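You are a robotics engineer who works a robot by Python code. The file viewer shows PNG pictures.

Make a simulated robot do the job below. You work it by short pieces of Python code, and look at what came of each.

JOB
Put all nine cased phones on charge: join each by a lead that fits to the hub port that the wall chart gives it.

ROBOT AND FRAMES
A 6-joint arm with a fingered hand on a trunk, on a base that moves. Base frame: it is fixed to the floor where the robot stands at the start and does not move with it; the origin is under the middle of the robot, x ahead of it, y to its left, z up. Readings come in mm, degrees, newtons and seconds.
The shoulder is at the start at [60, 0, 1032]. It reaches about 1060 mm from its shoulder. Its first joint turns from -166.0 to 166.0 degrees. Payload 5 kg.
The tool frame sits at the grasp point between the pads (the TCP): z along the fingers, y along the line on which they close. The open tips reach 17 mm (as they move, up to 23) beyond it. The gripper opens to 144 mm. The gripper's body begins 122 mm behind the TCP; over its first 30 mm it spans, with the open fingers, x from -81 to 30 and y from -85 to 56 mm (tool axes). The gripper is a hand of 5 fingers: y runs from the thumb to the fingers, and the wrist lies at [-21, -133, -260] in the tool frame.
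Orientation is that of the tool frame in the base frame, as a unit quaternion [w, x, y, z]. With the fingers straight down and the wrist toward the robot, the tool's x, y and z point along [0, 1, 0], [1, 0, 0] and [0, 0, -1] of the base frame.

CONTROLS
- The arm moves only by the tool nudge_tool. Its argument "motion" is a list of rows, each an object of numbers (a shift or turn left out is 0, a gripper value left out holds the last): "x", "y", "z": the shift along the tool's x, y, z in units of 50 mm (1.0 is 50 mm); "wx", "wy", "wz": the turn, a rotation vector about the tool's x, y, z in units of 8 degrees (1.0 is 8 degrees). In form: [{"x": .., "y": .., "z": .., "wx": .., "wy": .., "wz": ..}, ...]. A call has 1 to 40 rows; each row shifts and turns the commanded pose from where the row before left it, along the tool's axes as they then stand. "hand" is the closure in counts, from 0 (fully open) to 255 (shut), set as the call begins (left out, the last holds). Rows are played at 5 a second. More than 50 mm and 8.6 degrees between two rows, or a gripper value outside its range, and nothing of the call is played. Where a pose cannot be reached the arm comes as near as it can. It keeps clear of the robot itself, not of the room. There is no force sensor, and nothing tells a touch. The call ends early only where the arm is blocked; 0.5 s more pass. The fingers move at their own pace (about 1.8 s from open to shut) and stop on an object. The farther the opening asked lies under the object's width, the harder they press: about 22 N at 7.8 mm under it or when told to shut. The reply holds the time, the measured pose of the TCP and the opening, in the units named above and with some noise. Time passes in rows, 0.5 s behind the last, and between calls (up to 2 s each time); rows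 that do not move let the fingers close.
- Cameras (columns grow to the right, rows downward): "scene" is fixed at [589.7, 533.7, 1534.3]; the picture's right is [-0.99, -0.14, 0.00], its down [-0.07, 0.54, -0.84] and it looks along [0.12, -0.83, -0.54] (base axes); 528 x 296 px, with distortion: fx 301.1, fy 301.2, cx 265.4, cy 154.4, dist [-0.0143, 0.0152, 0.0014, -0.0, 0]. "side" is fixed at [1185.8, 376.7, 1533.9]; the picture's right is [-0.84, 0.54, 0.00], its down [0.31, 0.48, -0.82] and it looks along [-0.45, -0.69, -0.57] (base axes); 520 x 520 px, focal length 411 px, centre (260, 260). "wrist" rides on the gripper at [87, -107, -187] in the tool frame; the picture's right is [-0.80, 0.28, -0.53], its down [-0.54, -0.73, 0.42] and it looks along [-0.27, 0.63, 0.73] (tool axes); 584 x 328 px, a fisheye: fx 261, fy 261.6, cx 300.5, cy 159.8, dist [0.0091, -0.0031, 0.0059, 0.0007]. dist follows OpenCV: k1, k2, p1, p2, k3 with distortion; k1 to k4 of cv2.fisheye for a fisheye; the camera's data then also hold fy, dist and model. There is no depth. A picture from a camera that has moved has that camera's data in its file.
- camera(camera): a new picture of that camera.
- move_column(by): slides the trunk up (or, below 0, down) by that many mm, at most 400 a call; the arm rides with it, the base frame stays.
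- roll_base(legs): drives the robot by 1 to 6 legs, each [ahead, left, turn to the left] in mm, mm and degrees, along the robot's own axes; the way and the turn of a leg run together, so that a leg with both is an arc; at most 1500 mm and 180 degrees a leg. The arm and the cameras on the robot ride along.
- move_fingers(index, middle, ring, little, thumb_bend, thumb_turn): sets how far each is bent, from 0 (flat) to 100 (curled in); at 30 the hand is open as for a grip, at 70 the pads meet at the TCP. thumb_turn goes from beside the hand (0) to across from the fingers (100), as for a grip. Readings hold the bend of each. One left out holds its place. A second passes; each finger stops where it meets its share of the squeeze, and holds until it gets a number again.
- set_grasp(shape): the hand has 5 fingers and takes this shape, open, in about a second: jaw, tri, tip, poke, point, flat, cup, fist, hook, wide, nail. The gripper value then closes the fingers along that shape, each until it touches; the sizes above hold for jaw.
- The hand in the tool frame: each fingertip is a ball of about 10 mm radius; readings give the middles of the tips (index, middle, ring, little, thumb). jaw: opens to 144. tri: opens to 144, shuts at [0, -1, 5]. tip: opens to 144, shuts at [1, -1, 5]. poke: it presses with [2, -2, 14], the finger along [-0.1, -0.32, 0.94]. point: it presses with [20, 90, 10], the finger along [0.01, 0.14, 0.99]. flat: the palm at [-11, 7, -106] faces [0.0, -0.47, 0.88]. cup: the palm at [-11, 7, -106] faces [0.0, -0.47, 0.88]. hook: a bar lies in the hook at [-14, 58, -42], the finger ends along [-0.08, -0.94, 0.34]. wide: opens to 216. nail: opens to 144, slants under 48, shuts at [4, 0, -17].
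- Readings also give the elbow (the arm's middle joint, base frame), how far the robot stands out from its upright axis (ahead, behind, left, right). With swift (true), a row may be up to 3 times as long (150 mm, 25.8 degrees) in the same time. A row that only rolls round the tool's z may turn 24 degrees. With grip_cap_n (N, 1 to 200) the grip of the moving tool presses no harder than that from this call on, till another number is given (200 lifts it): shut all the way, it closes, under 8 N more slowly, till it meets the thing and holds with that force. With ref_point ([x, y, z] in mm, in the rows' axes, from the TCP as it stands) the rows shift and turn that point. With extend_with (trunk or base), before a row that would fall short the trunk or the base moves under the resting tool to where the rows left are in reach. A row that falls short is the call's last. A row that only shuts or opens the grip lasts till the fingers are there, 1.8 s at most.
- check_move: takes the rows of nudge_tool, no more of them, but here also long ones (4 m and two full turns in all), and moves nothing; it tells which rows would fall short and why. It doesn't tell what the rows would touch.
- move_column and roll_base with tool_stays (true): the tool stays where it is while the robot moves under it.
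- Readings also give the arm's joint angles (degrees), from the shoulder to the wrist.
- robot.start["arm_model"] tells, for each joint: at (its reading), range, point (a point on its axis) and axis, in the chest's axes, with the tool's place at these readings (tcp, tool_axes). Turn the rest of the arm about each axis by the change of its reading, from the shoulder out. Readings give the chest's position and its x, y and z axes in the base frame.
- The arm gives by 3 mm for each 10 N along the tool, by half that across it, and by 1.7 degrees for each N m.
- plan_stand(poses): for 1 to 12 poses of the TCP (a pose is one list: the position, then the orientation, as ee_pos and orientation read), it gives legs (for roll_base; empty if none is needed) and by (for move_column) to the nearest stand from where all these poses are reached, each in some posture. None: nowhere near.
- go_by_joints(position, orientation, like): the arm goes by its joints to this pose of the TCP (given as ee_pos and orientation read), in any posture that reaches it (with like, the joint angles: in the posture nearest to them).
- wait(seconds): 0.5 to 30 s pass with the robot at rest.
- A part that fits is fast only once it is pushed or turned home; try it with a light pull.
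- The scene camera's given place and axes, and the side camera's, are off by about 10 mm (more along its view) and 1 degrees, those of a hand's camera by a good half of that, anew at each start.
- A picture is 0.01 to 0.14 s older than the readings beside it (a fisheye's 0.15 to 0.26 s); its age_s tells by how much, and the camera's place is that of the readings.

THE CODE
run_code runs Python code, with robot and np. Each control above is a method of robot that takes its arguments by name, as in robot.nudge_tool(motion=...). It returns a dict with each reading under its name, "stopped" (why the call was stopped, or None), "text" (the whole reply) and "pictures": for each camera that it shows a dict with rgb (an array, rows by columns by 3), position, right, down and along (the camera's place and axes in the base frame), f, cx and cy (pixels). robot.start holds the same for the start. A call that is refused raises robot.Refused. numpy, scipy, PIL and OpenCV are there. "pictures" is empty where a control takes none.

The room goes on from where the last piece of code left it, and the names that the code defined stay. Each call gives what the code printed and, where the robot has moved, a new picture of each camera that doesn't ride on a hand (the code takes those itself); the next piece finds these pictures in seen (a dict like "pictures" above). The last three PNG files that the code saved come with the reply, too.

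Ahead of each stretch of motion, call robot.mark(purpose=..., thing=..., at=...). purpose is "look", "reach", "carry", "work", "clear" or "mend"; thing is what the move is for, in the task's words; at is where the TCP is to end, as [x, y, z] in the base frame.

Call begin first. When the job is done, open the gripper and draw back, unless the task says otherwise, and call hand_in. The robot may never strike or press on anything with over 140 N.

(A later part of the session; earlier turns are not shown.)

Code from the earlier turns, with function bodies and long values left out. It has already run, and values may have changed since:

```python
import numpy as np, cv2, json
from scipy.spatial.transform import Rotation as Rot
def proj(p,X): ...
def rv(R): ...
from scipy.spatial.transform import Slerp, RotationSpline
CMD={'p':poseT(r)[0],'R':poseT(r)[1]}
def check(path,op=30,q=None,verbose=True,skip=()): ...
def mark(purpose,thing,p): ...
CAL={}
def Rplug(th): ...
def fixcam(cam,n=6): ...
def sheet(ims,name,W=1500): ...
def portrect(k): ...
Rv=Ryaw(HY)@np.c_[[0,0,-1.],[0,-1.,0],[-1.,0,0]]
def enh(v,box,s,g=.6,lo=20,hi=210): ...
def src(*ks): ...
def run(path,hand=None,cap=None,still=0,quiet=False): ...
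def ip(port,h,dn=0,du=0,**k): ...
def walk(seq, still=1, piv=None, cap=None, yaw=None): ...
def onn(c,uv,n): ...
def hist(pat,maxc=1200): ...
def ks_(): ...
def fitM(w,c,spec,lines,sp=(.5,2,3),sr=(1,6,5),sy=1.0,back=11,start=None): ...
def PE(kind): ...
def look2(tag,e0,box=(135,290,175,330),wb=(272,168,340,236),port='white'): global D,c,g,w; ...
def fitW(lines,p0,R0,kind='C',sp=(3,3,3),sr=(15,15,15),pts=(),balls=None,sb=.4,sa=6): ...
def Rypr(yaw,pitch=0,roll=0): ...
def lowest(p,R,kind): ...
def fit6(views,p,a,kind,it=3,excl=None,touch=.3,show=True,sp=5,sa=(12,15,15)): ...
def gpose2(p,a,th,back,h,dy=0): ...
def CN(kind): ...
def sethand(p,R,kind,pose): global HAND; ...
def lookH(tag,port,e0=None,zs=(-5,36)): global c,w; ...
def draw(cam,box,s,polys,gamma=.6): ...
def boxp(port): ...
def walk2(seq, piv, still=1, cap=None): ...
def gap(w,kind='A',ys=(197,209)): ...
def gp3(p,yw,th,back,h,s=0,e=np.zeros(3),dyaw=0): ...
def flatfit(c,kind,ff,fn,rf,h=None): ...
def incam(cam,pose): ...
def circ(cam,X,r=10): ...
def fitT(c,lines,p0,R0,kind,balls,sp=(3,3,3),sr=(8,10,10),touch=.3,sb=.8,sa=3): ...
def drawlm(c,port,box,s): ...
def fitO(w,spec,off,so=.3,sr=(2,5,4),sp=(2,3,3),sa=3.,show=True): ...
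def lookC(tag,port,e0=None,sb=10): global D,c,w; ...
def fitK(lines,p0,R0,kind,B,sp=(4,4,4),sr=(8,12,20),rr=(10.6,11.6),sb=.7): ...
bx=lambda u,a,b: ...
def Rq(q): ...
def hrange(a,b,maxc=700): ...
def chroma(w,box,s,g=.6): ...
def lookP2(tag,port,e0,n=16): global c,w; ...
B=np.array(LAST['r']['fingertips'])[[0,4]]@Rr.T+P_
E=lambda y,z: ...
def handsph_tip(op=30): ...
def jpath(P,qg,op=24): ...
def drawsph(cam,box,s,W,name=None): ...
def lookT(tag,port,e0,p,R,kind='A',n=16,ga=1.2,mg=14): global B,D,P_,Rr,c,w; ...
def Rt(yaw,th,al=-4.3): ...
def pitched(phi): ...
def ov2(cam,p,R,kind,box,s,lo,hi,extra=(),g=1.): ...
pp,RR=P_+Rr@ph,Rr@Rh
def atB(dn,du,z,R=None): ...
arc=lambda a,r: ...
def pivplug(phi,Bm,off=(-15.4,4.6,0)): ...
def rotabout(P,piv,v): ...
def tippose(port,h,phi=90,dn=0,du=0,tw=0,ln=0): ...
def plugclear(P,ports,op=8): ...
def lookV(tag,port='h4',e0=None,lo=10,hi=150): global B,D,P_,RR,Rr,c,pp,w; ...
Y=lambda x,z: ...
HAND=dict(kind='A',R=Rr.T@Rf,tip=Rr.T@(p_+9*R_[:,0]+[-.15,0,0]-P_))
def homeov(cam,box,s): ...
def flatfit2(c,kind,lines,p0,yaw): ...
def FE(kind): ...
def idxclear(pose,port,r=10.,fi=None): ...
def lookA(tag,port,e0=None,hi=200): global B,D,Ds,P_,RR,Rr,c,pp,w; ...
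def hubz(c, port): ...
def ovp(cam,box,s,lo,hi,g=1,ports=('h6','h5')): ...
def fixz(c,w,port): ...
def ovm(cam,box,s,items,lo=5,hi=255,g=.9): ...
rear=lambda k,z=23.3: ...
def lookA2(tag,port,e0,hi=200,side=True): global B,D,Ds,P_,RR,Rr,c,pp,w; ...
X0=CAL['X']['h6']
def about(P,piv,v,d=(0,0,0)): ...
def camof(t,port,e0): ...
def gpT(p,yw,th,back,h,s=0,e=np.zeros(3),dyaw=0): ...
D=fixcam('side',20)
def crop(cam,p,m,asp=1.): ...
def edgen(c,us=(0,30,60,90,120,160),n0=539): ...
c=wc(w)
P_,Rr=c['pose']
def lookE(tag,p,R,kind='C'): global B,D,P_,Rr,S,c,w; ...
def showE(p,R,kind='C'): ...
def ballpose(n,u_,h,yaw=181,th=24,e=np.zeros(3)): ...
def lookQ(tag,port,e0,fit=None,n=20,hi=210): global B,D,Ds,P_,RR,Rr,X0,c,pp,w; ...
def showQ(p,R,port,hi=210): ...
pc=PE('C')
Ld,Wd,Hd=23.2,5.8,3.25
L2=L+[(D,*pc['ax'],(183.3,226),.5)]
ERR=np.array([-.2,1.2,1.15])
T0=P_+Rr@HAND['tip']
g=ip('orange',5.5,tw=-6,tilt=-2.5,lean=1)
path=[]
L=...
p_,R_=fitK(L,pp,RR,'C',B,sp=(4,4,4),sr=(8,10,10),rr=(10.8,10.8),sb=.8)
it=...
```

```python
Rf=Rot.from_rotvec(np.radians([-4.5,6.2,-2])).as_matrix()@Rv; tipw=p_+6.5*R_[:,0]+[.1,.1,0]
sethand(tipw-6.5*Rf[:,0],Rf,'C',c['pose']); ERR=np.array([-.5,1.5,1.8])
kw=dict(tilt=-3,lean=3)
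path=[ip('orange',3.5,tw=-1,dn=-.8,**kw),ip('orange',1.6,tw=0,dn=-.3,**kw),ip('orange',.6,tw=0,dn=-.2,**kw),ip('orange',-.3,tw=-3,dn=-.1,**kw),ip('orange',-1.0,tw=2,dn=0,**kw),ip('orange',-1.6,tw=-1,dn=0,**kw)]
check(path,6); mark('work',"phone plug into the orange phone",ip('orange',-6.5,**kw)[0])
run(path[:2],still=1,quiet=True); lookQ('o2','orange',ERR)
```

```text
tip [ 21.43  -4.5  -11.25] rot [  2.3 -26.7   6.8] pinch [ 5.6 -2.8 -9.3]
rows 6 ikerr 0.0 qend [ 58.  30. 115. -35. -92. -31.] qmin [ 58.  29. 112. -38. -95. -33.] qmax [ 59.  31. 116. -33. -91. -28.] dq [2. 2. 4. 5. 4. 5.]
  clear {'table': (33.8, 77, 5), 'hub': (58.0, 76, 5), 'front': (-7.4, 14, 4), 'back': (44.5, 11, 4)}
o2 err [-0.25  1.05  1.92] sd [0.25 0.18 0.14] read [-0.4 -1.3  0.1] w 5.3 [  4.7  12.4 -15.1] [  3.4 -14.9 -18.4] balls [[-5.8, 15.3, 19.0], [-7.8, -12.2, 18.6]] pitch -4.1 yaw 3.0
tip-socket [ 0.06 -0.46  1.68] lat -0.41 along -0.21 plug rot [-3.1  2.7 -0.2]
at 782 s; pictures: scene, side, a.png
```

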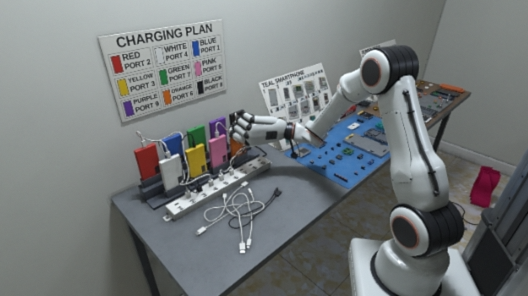

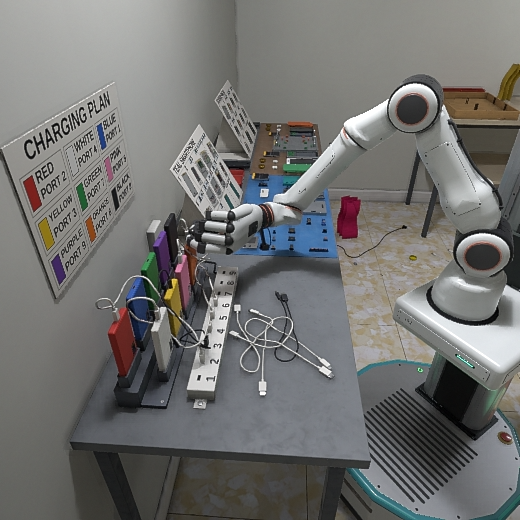

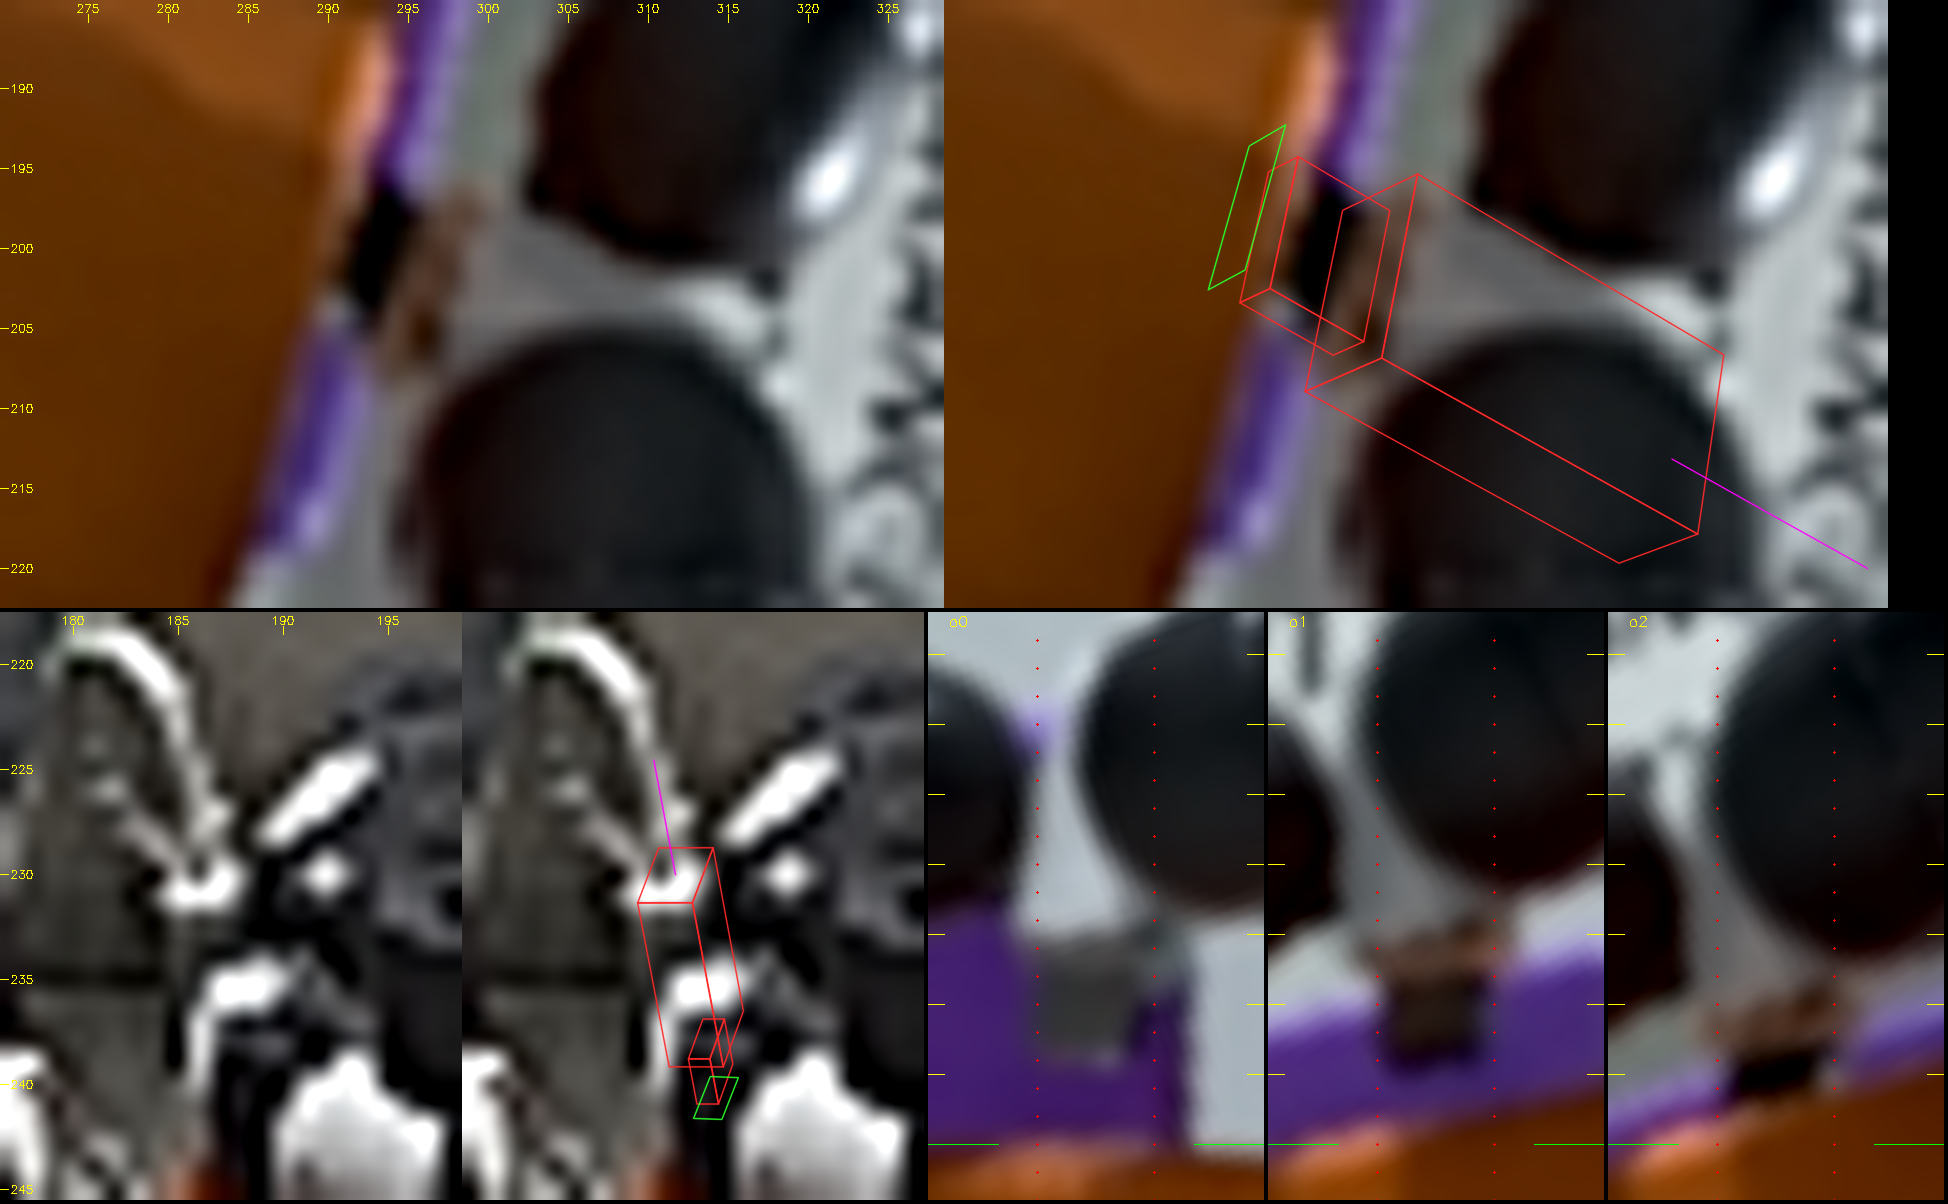

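```python
ERR=np.array([-.3,1.0,1.9])
path=[ip('orange',.7,tw=0,dn=-.3,**kw),ip('orange',-.2,tw=-2,dn=-.2,**kw),ip('orange',-.9,tw=-5,dn=-.1,**kw),ip('orange',-1.5,tw=-1,dn=0,**kw),ip('orange',-2.1,tw=3,dn=0,**kw),ip('orange',-2.5,tw=-2,dn=-.1,**kw)]
run(path,still=1,quiet=True,cap=9); lookQ('o3','orange',ERR)
```

```text
o3 err [-0.03  0.86  2.18] sd [0.29 0.17 0.16] read [0.2 0.5 0.6] w 4.5 [  4.7  12.4 -15.1] [  3.  -14.7 -16.4] balls [[-5.1, 15.7, 15.1], [-6.0, -11.4, 15.3]] pitch -3.9 yaw 1.1
tip-socket [ 0.17 -0.17 -2.21] lat -0.23 along 0.06 plug rot [-3.1  3.  -2.1]
at 784 s; pictures: scene, side, a.png
```

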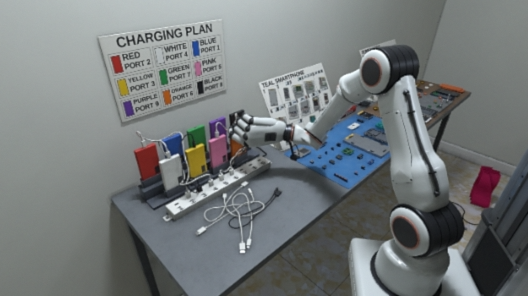

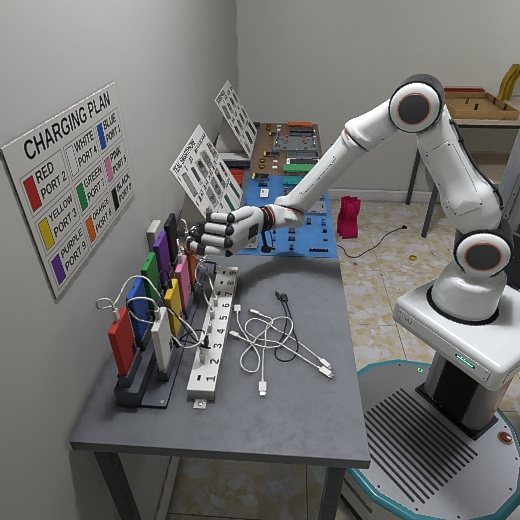

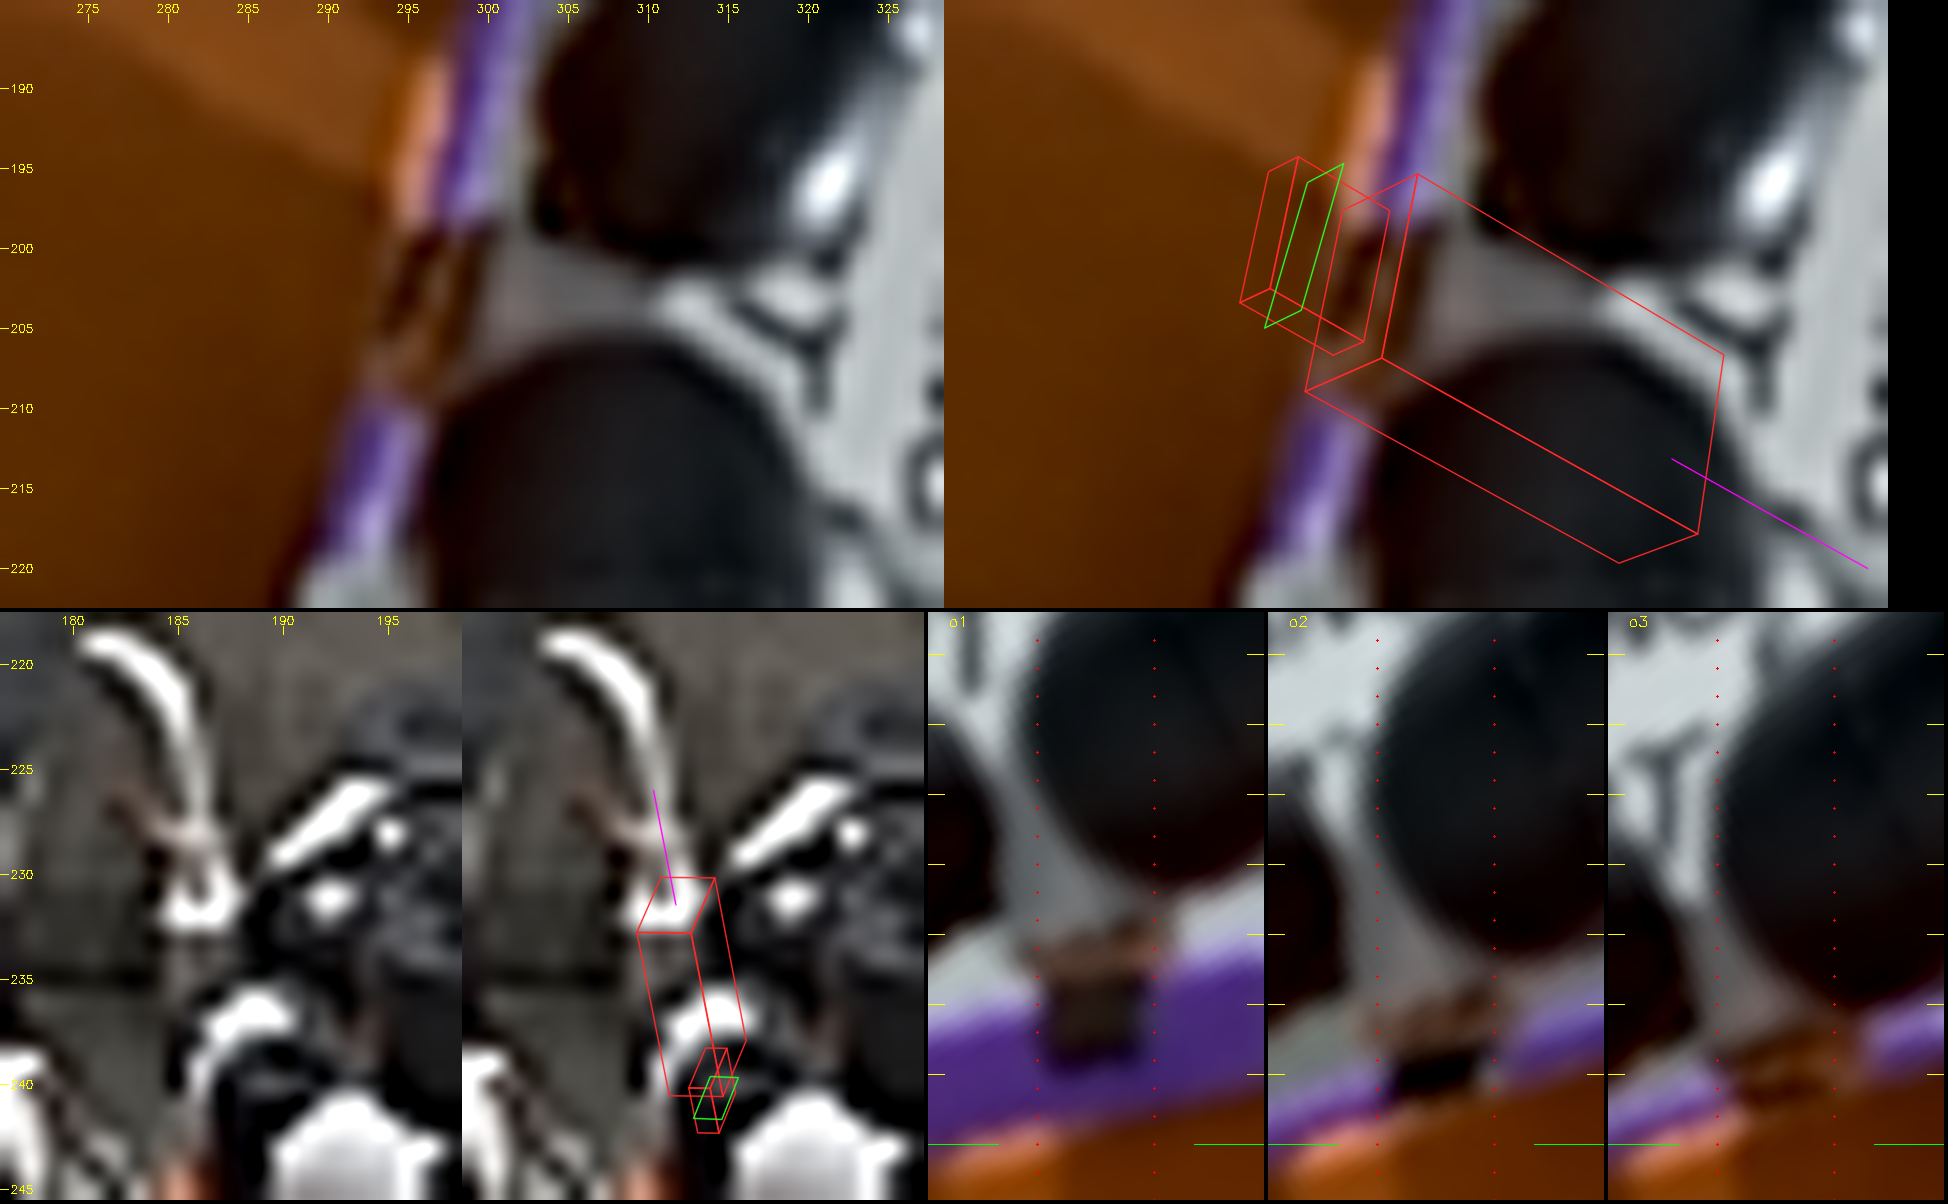

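```python
piv=X0-c['err']
walk([(-.5,-3,0,0,-.4),(-1.1,-6,0,-.2,-.6),(-1.7,-1,0,-.3,-.7),(-2.2,3,0,-.3,-.7),(-2.7,-2,0,-.3,-.7),(-3.1,-6,0,-.3,-.7),(-3.4,-3,0,-.3,-.7)],piv=piv,still=1,cap=13)
lookQ('o4','orange',[0,1,3.])
```

```text
o4 err [1.15 0.87 1.69] sd [0.3  0.18 0.17] read [ 0.1 -0.2 -1.8] w 4.4 [  4.7  12.4 -15.1] [  3.2 -14.9 -18.2] balls [[-3.4, 15.3, 11.3], [-7.5, -11.9, 11.1]] pitch -3.7 yaw -2.0
tip-socket [ 0.97 -0.79 -6.08] lat -1.17 along 0.45 plug rot [-2.9  3.3 -5.2]
at 786 s; pictures: scene, side, a.png
```

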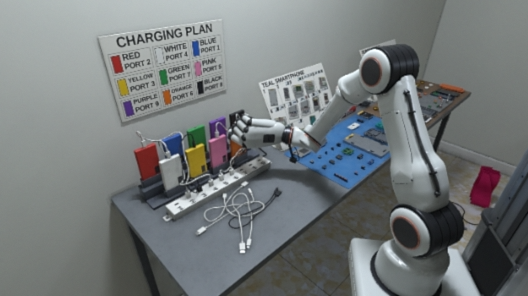

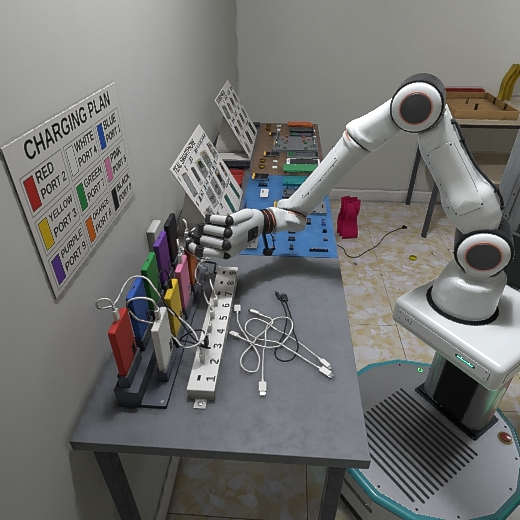

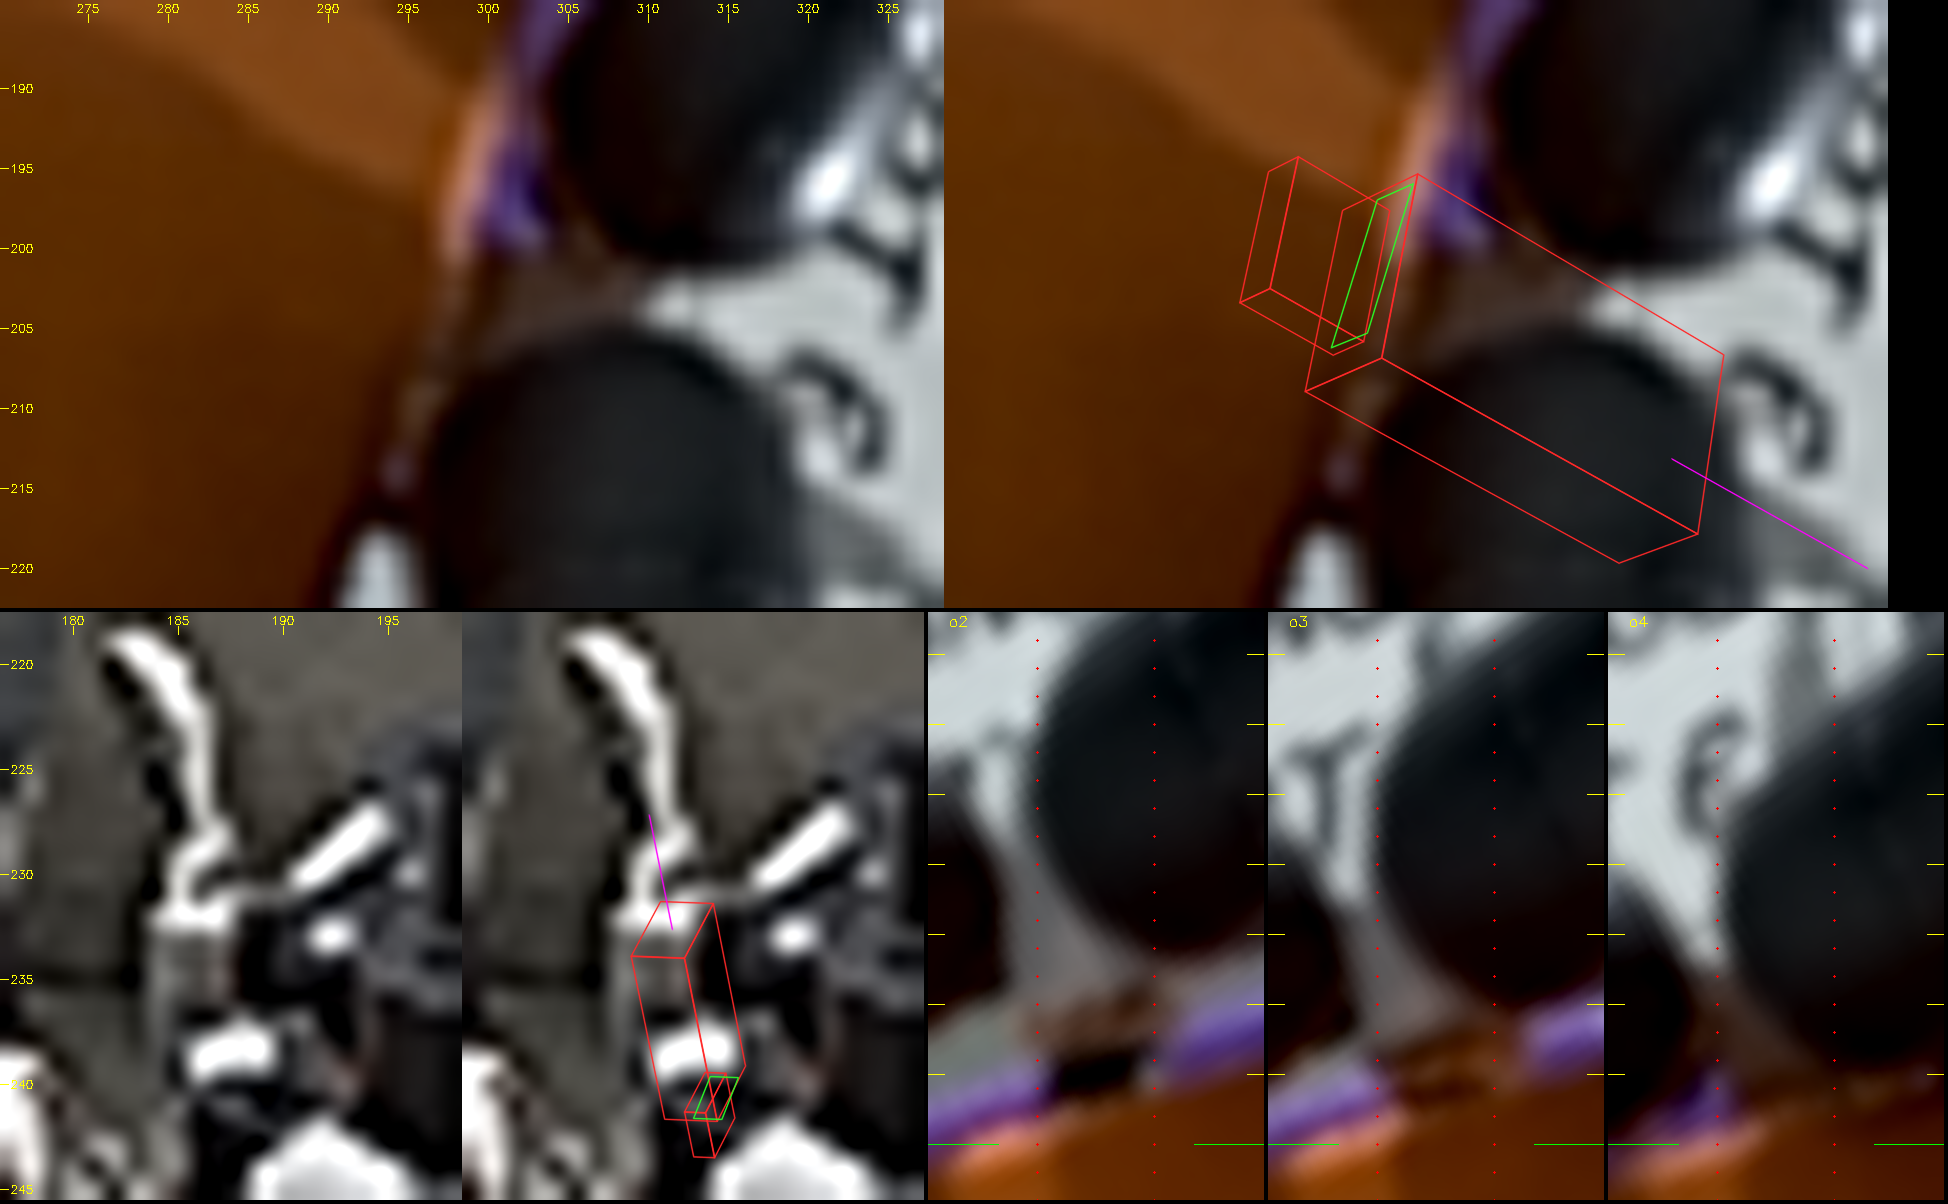

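```python
D=fixcam('side',50); S=fixcam('scene',40); u,v=proj(S,X0)[0].astype(int)
top=X0+np.array([[-7.3,-35,0],[7.3,-35,0],[7.3,35,0],[-7.3,35,0]])
sheet([enh(D,(174,220,200,254),24,g=.75,lo=10,hi=220),ovm(D,(174,220,200,254),24,[(top,(0,255,255)),(portrect('orange'),(0,255,0))],lo=10,hi=220,g=.75),ovm(S,(u-14,v-20,u+12,v+14),24,[(top,(0,255,255)),(portrect('orange'),(0,255,0))],lo=15,hi=200,g=.75)],'a.png',1900)
sheet([ovm(c,(270,170,350,235),22,[(portrect('orange'),(0,255,0))],lo=8,hi=120,g=.8)],'b.png',1900)
```

```text
at 786 s; pictures: a.png, b.png
```

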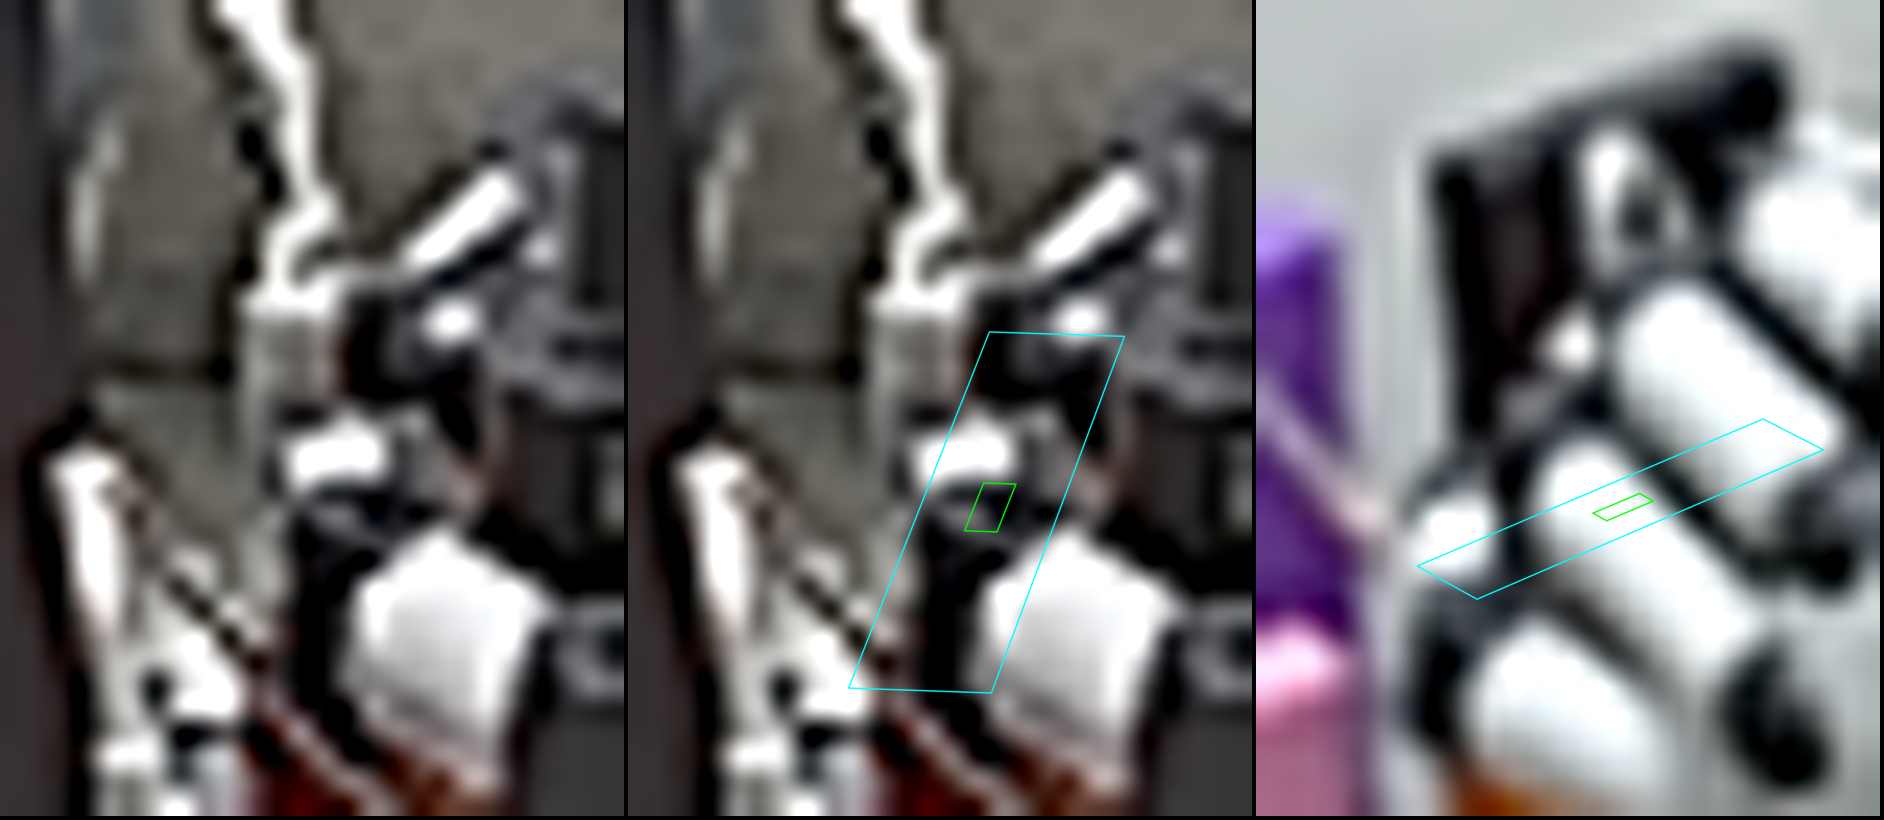

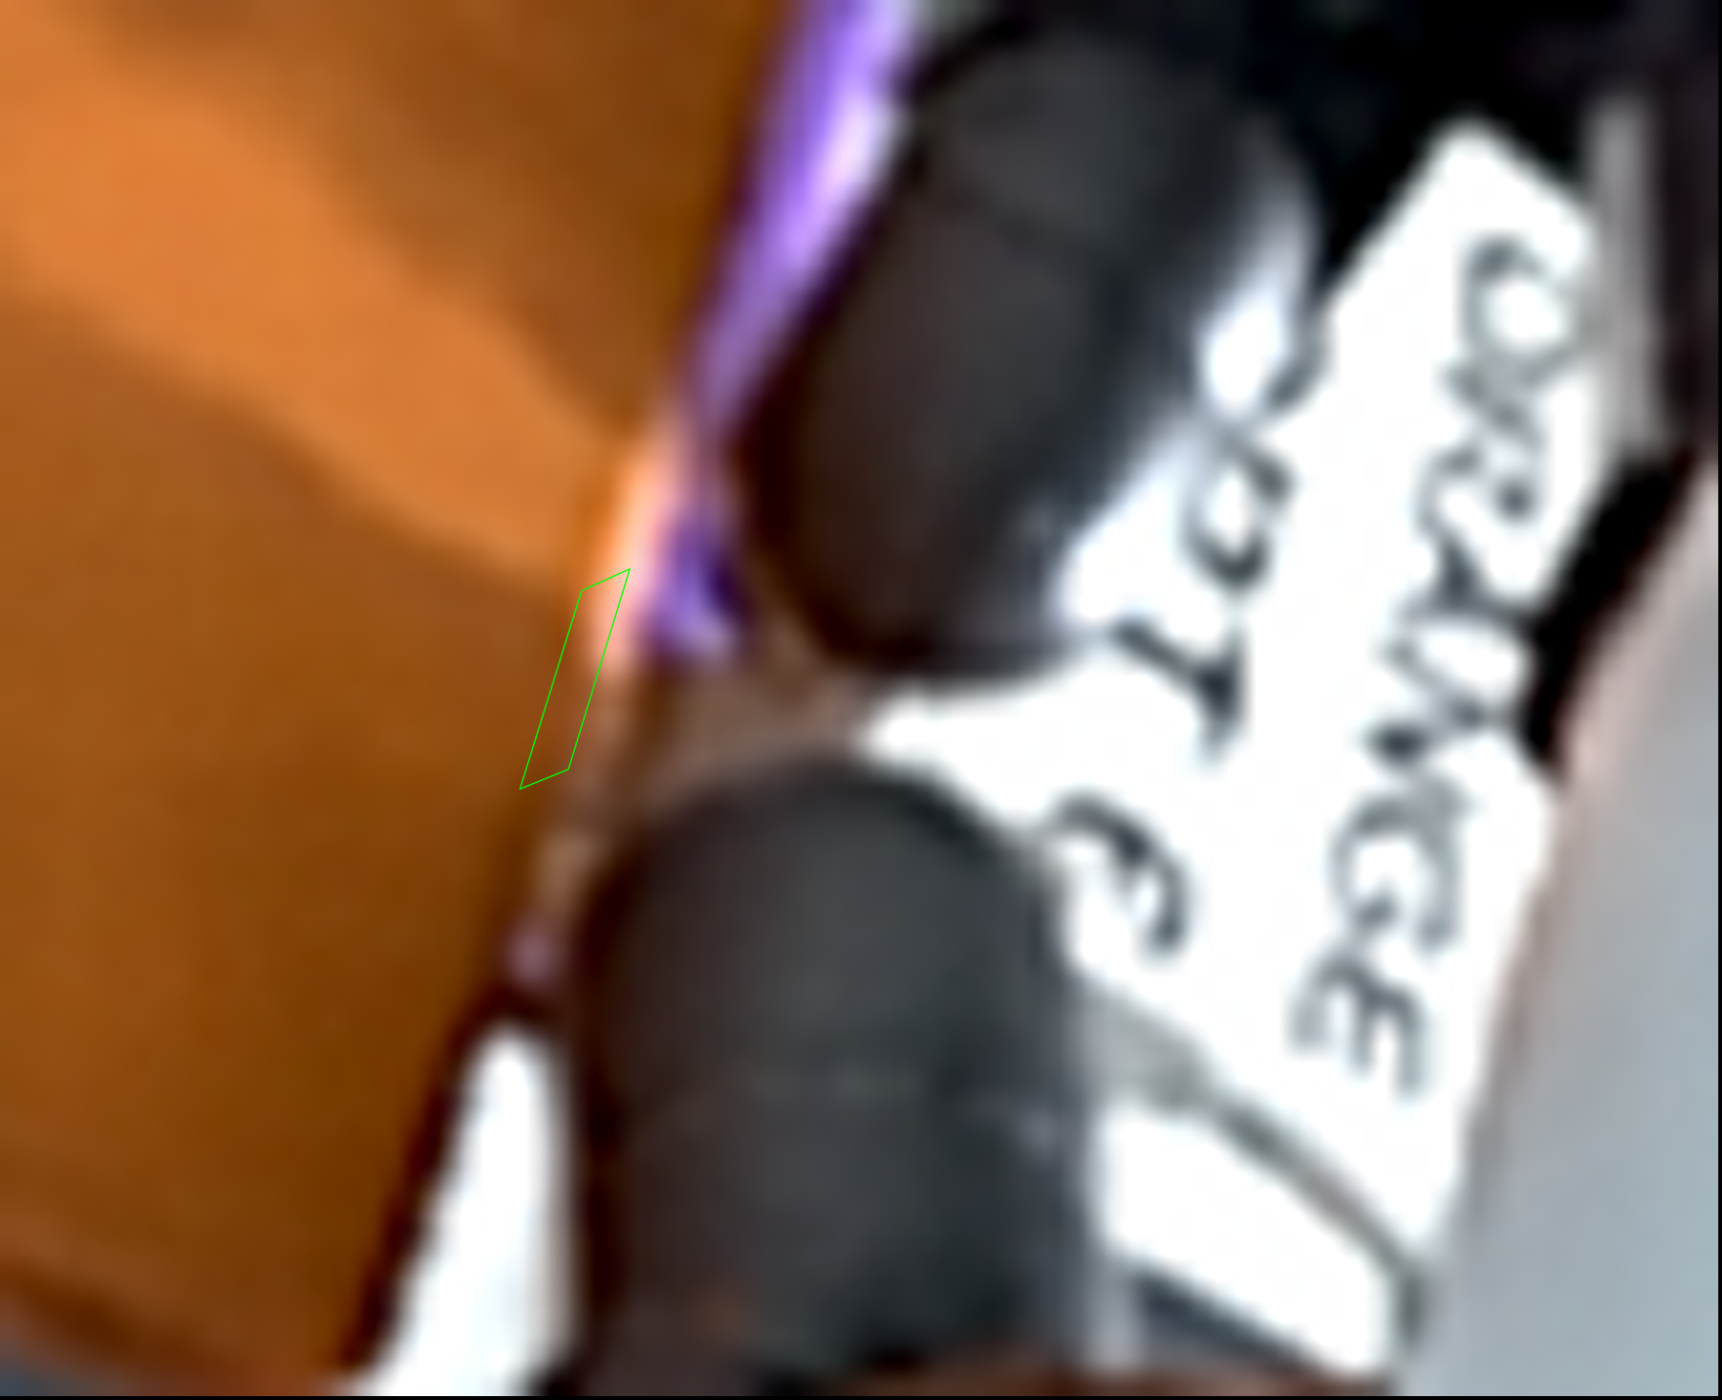

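```python
e=c['err']*[1,1,0]+[0,0,1.8]; Pc=(CMD['p'].copy(),CMD['R'].copy()); tipnow=X0+[6,-.3,-1.5]
mark('mend',"phone plug back over the orange phone's socket",CMD['p']+[-3,0,6])
path=[about(Pc,tipnow-e,[0,1,0],[0,0,3]),about(Pc,tipnow-e,[0,6,1],[-1.5,0,6]),about(Pc,tipnow-e,[0,13,2],[-4.5,0,6.5]),about(Pc,tipnow-e,[0,18,2],[-6.5,0,6]),about(Pc,tipnow-e,[0,20,2],[-7.3,0,5.5])]
check(path,6); run(path,still=1,quiet=True,cap=9); lookQ('o5','orange',[0,1.2,1.5])
```

```text
rows 5 ikerr 0.0 qend [ 57.  20. 113. -56. -69. -13.] qmin [ 57.  20. 113. -56. -88. -34.] qmax [ 57.  28. 118. -32. -69. -13.] dq [0. 3. 2. 9. 7. 8.]
  clear {'table': (35.8, 77, 0), 'hub': (60.8, 76, 0), 'front': (-4.4, 14, 0), 'back': (44.6, 0, 0)}
o5 err [0.05 1.2  1.52] sd [0.3  0.16 0.2 ] read [ 0.7  0.4 -1.4] w 4.4 [  4.7  12.4 -15.1] [  4.1 -14.9 -17.7] balls [[-7.4, 15.4, 19.1], [-10.1, -11.9, 19.2]] pitch 16.2 yaw -0.8
tip-socket [-8.59 -0.74  1.2 ] lat 3.4 along -7.92 plug rot [-3.9 23.  -2.4]
at 788 s; pictures: scene, side, a.png
```

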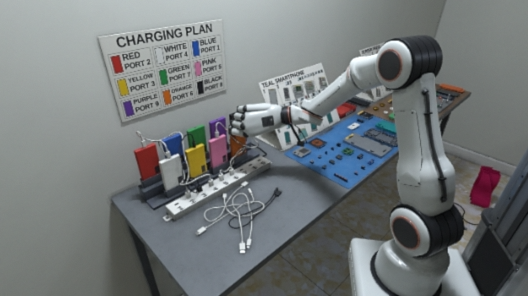

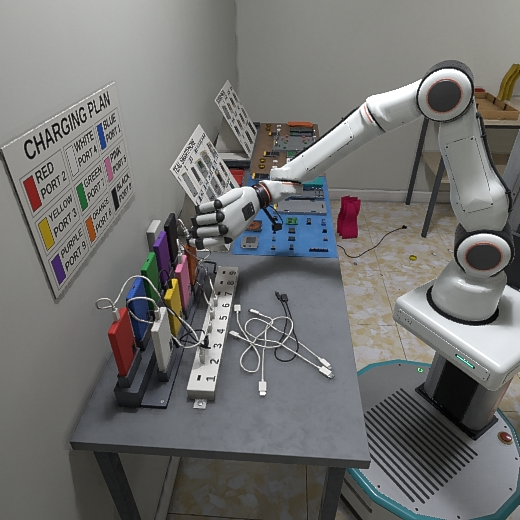

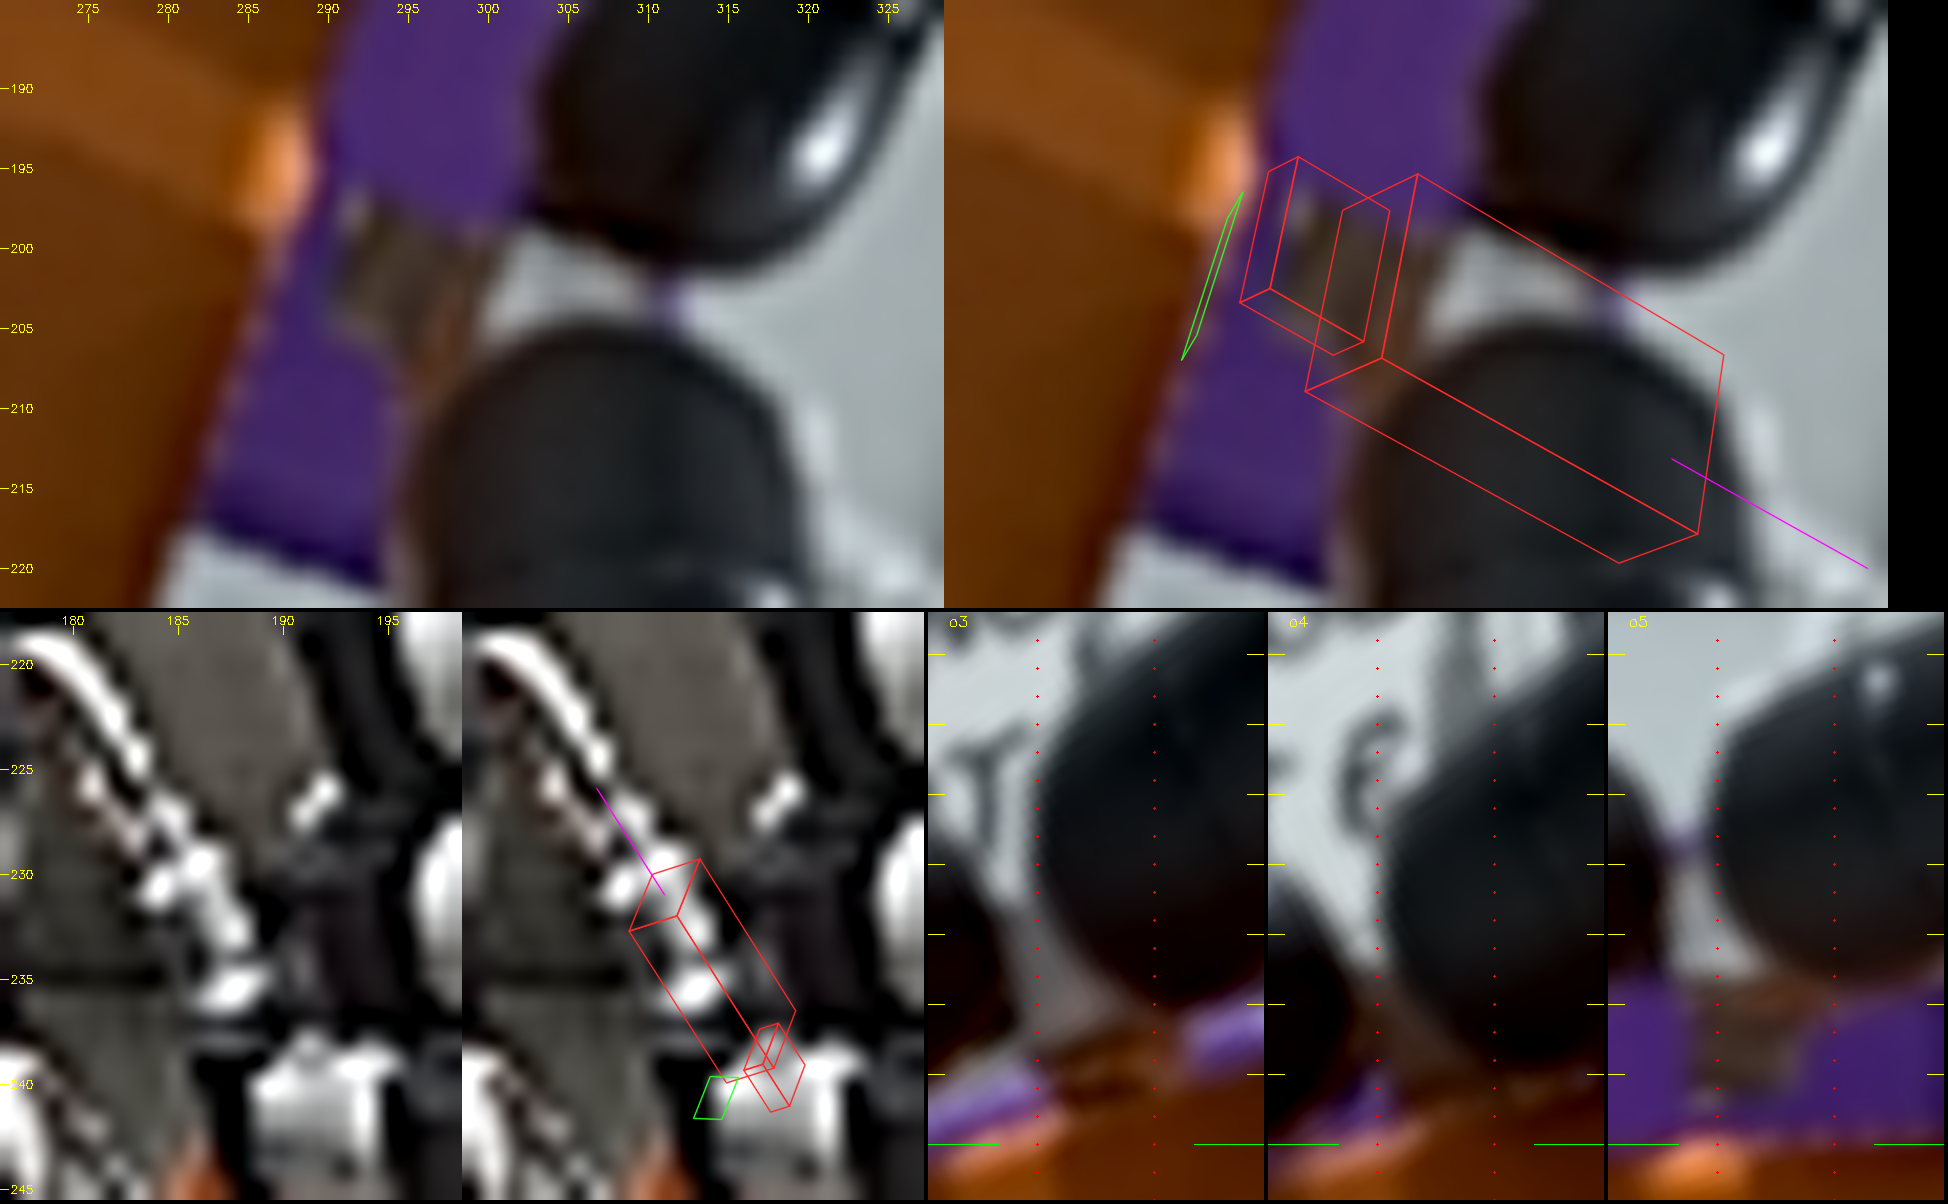

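```python
c_o5=c
L=[(c,*pc['far'],(302.3,198.8),.5),(c,*pc['far'],(307,200.9),.7),(c,*pc['far'],(318.8,207.5),1.),(c,*pc['sf'],(301.3,200),.4),(c,*pc['sf'],(299.4,205),.4),(c,*pc['mfar'],(292.7,196.3),.4),(c,*pc['mfar'],(296,198.4),.5),(c,*pc['mnear'],(290.5,204.8),.4),(c,*pc['mnear'],(293.5,206.6),.4),
   (c,*pc['te'],(290.9,197.7),.5),(c,*pc['te'],(289.5,203),.5),(c,*pc['ax'],(324,218.5),1.2),
   (D,(-Ld,-Wd,-Hd),(-Ld,Wd,-Hd),(183.2,231),.6),(D,*pc['rb'],(184.3,231.7),.5),(D,*pc['ax'],(184.6,227.3),.4),(D,*pc['ax'],(183,224.4),.7),(D,(-Ld,-Wd+2,Hd),(0,-Wd+2,Hd),(187.7,232.5),.6)]
p_,R_=fitK(L,pp-2.5*RR[:,0],RR,'C',B,sp=(4,4,4),sr=(8,10,10),rr=(10.8,10.8),sb=.8)
print('tip',(p_+6.5*R_[:,0]-X0).round(1),'rot',np.degrees(rv(R_@Rv.T)).round(1),'balls',((B-p_)@R_).round(1)); showQ(p_,R_,'orange')
print(Rr.T@(p_+6.5*R_[:,0]-P_),np.degrees(rv(Rplug(20).T@Rr.T@R_)))
```

```text
v [ 1.3  0.2  0.1  1.6 -4.1  0.7] sd [0.9 0.5 0.4 2.3 2.1 4.6] res [-0.5  0.3  0.2 -2.3 -0.5  0.2 -0.3  0.1 -0.3  1.4  1.5 -0.3 -1.6 -0.6 -0.4 -0.2 -0.   1.3 -0.1]
tip [-5.9 -0.2  3.5] rot [-2.3 19.  -1.6] balls [[ -8.3 -14.8   7.1]
 [ -6.6  12.5   8.6]]
[18.55 -3.87 -9.3 ] [  1.39 -22.72   5.14]
at 788 s; pictures: a.png
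```

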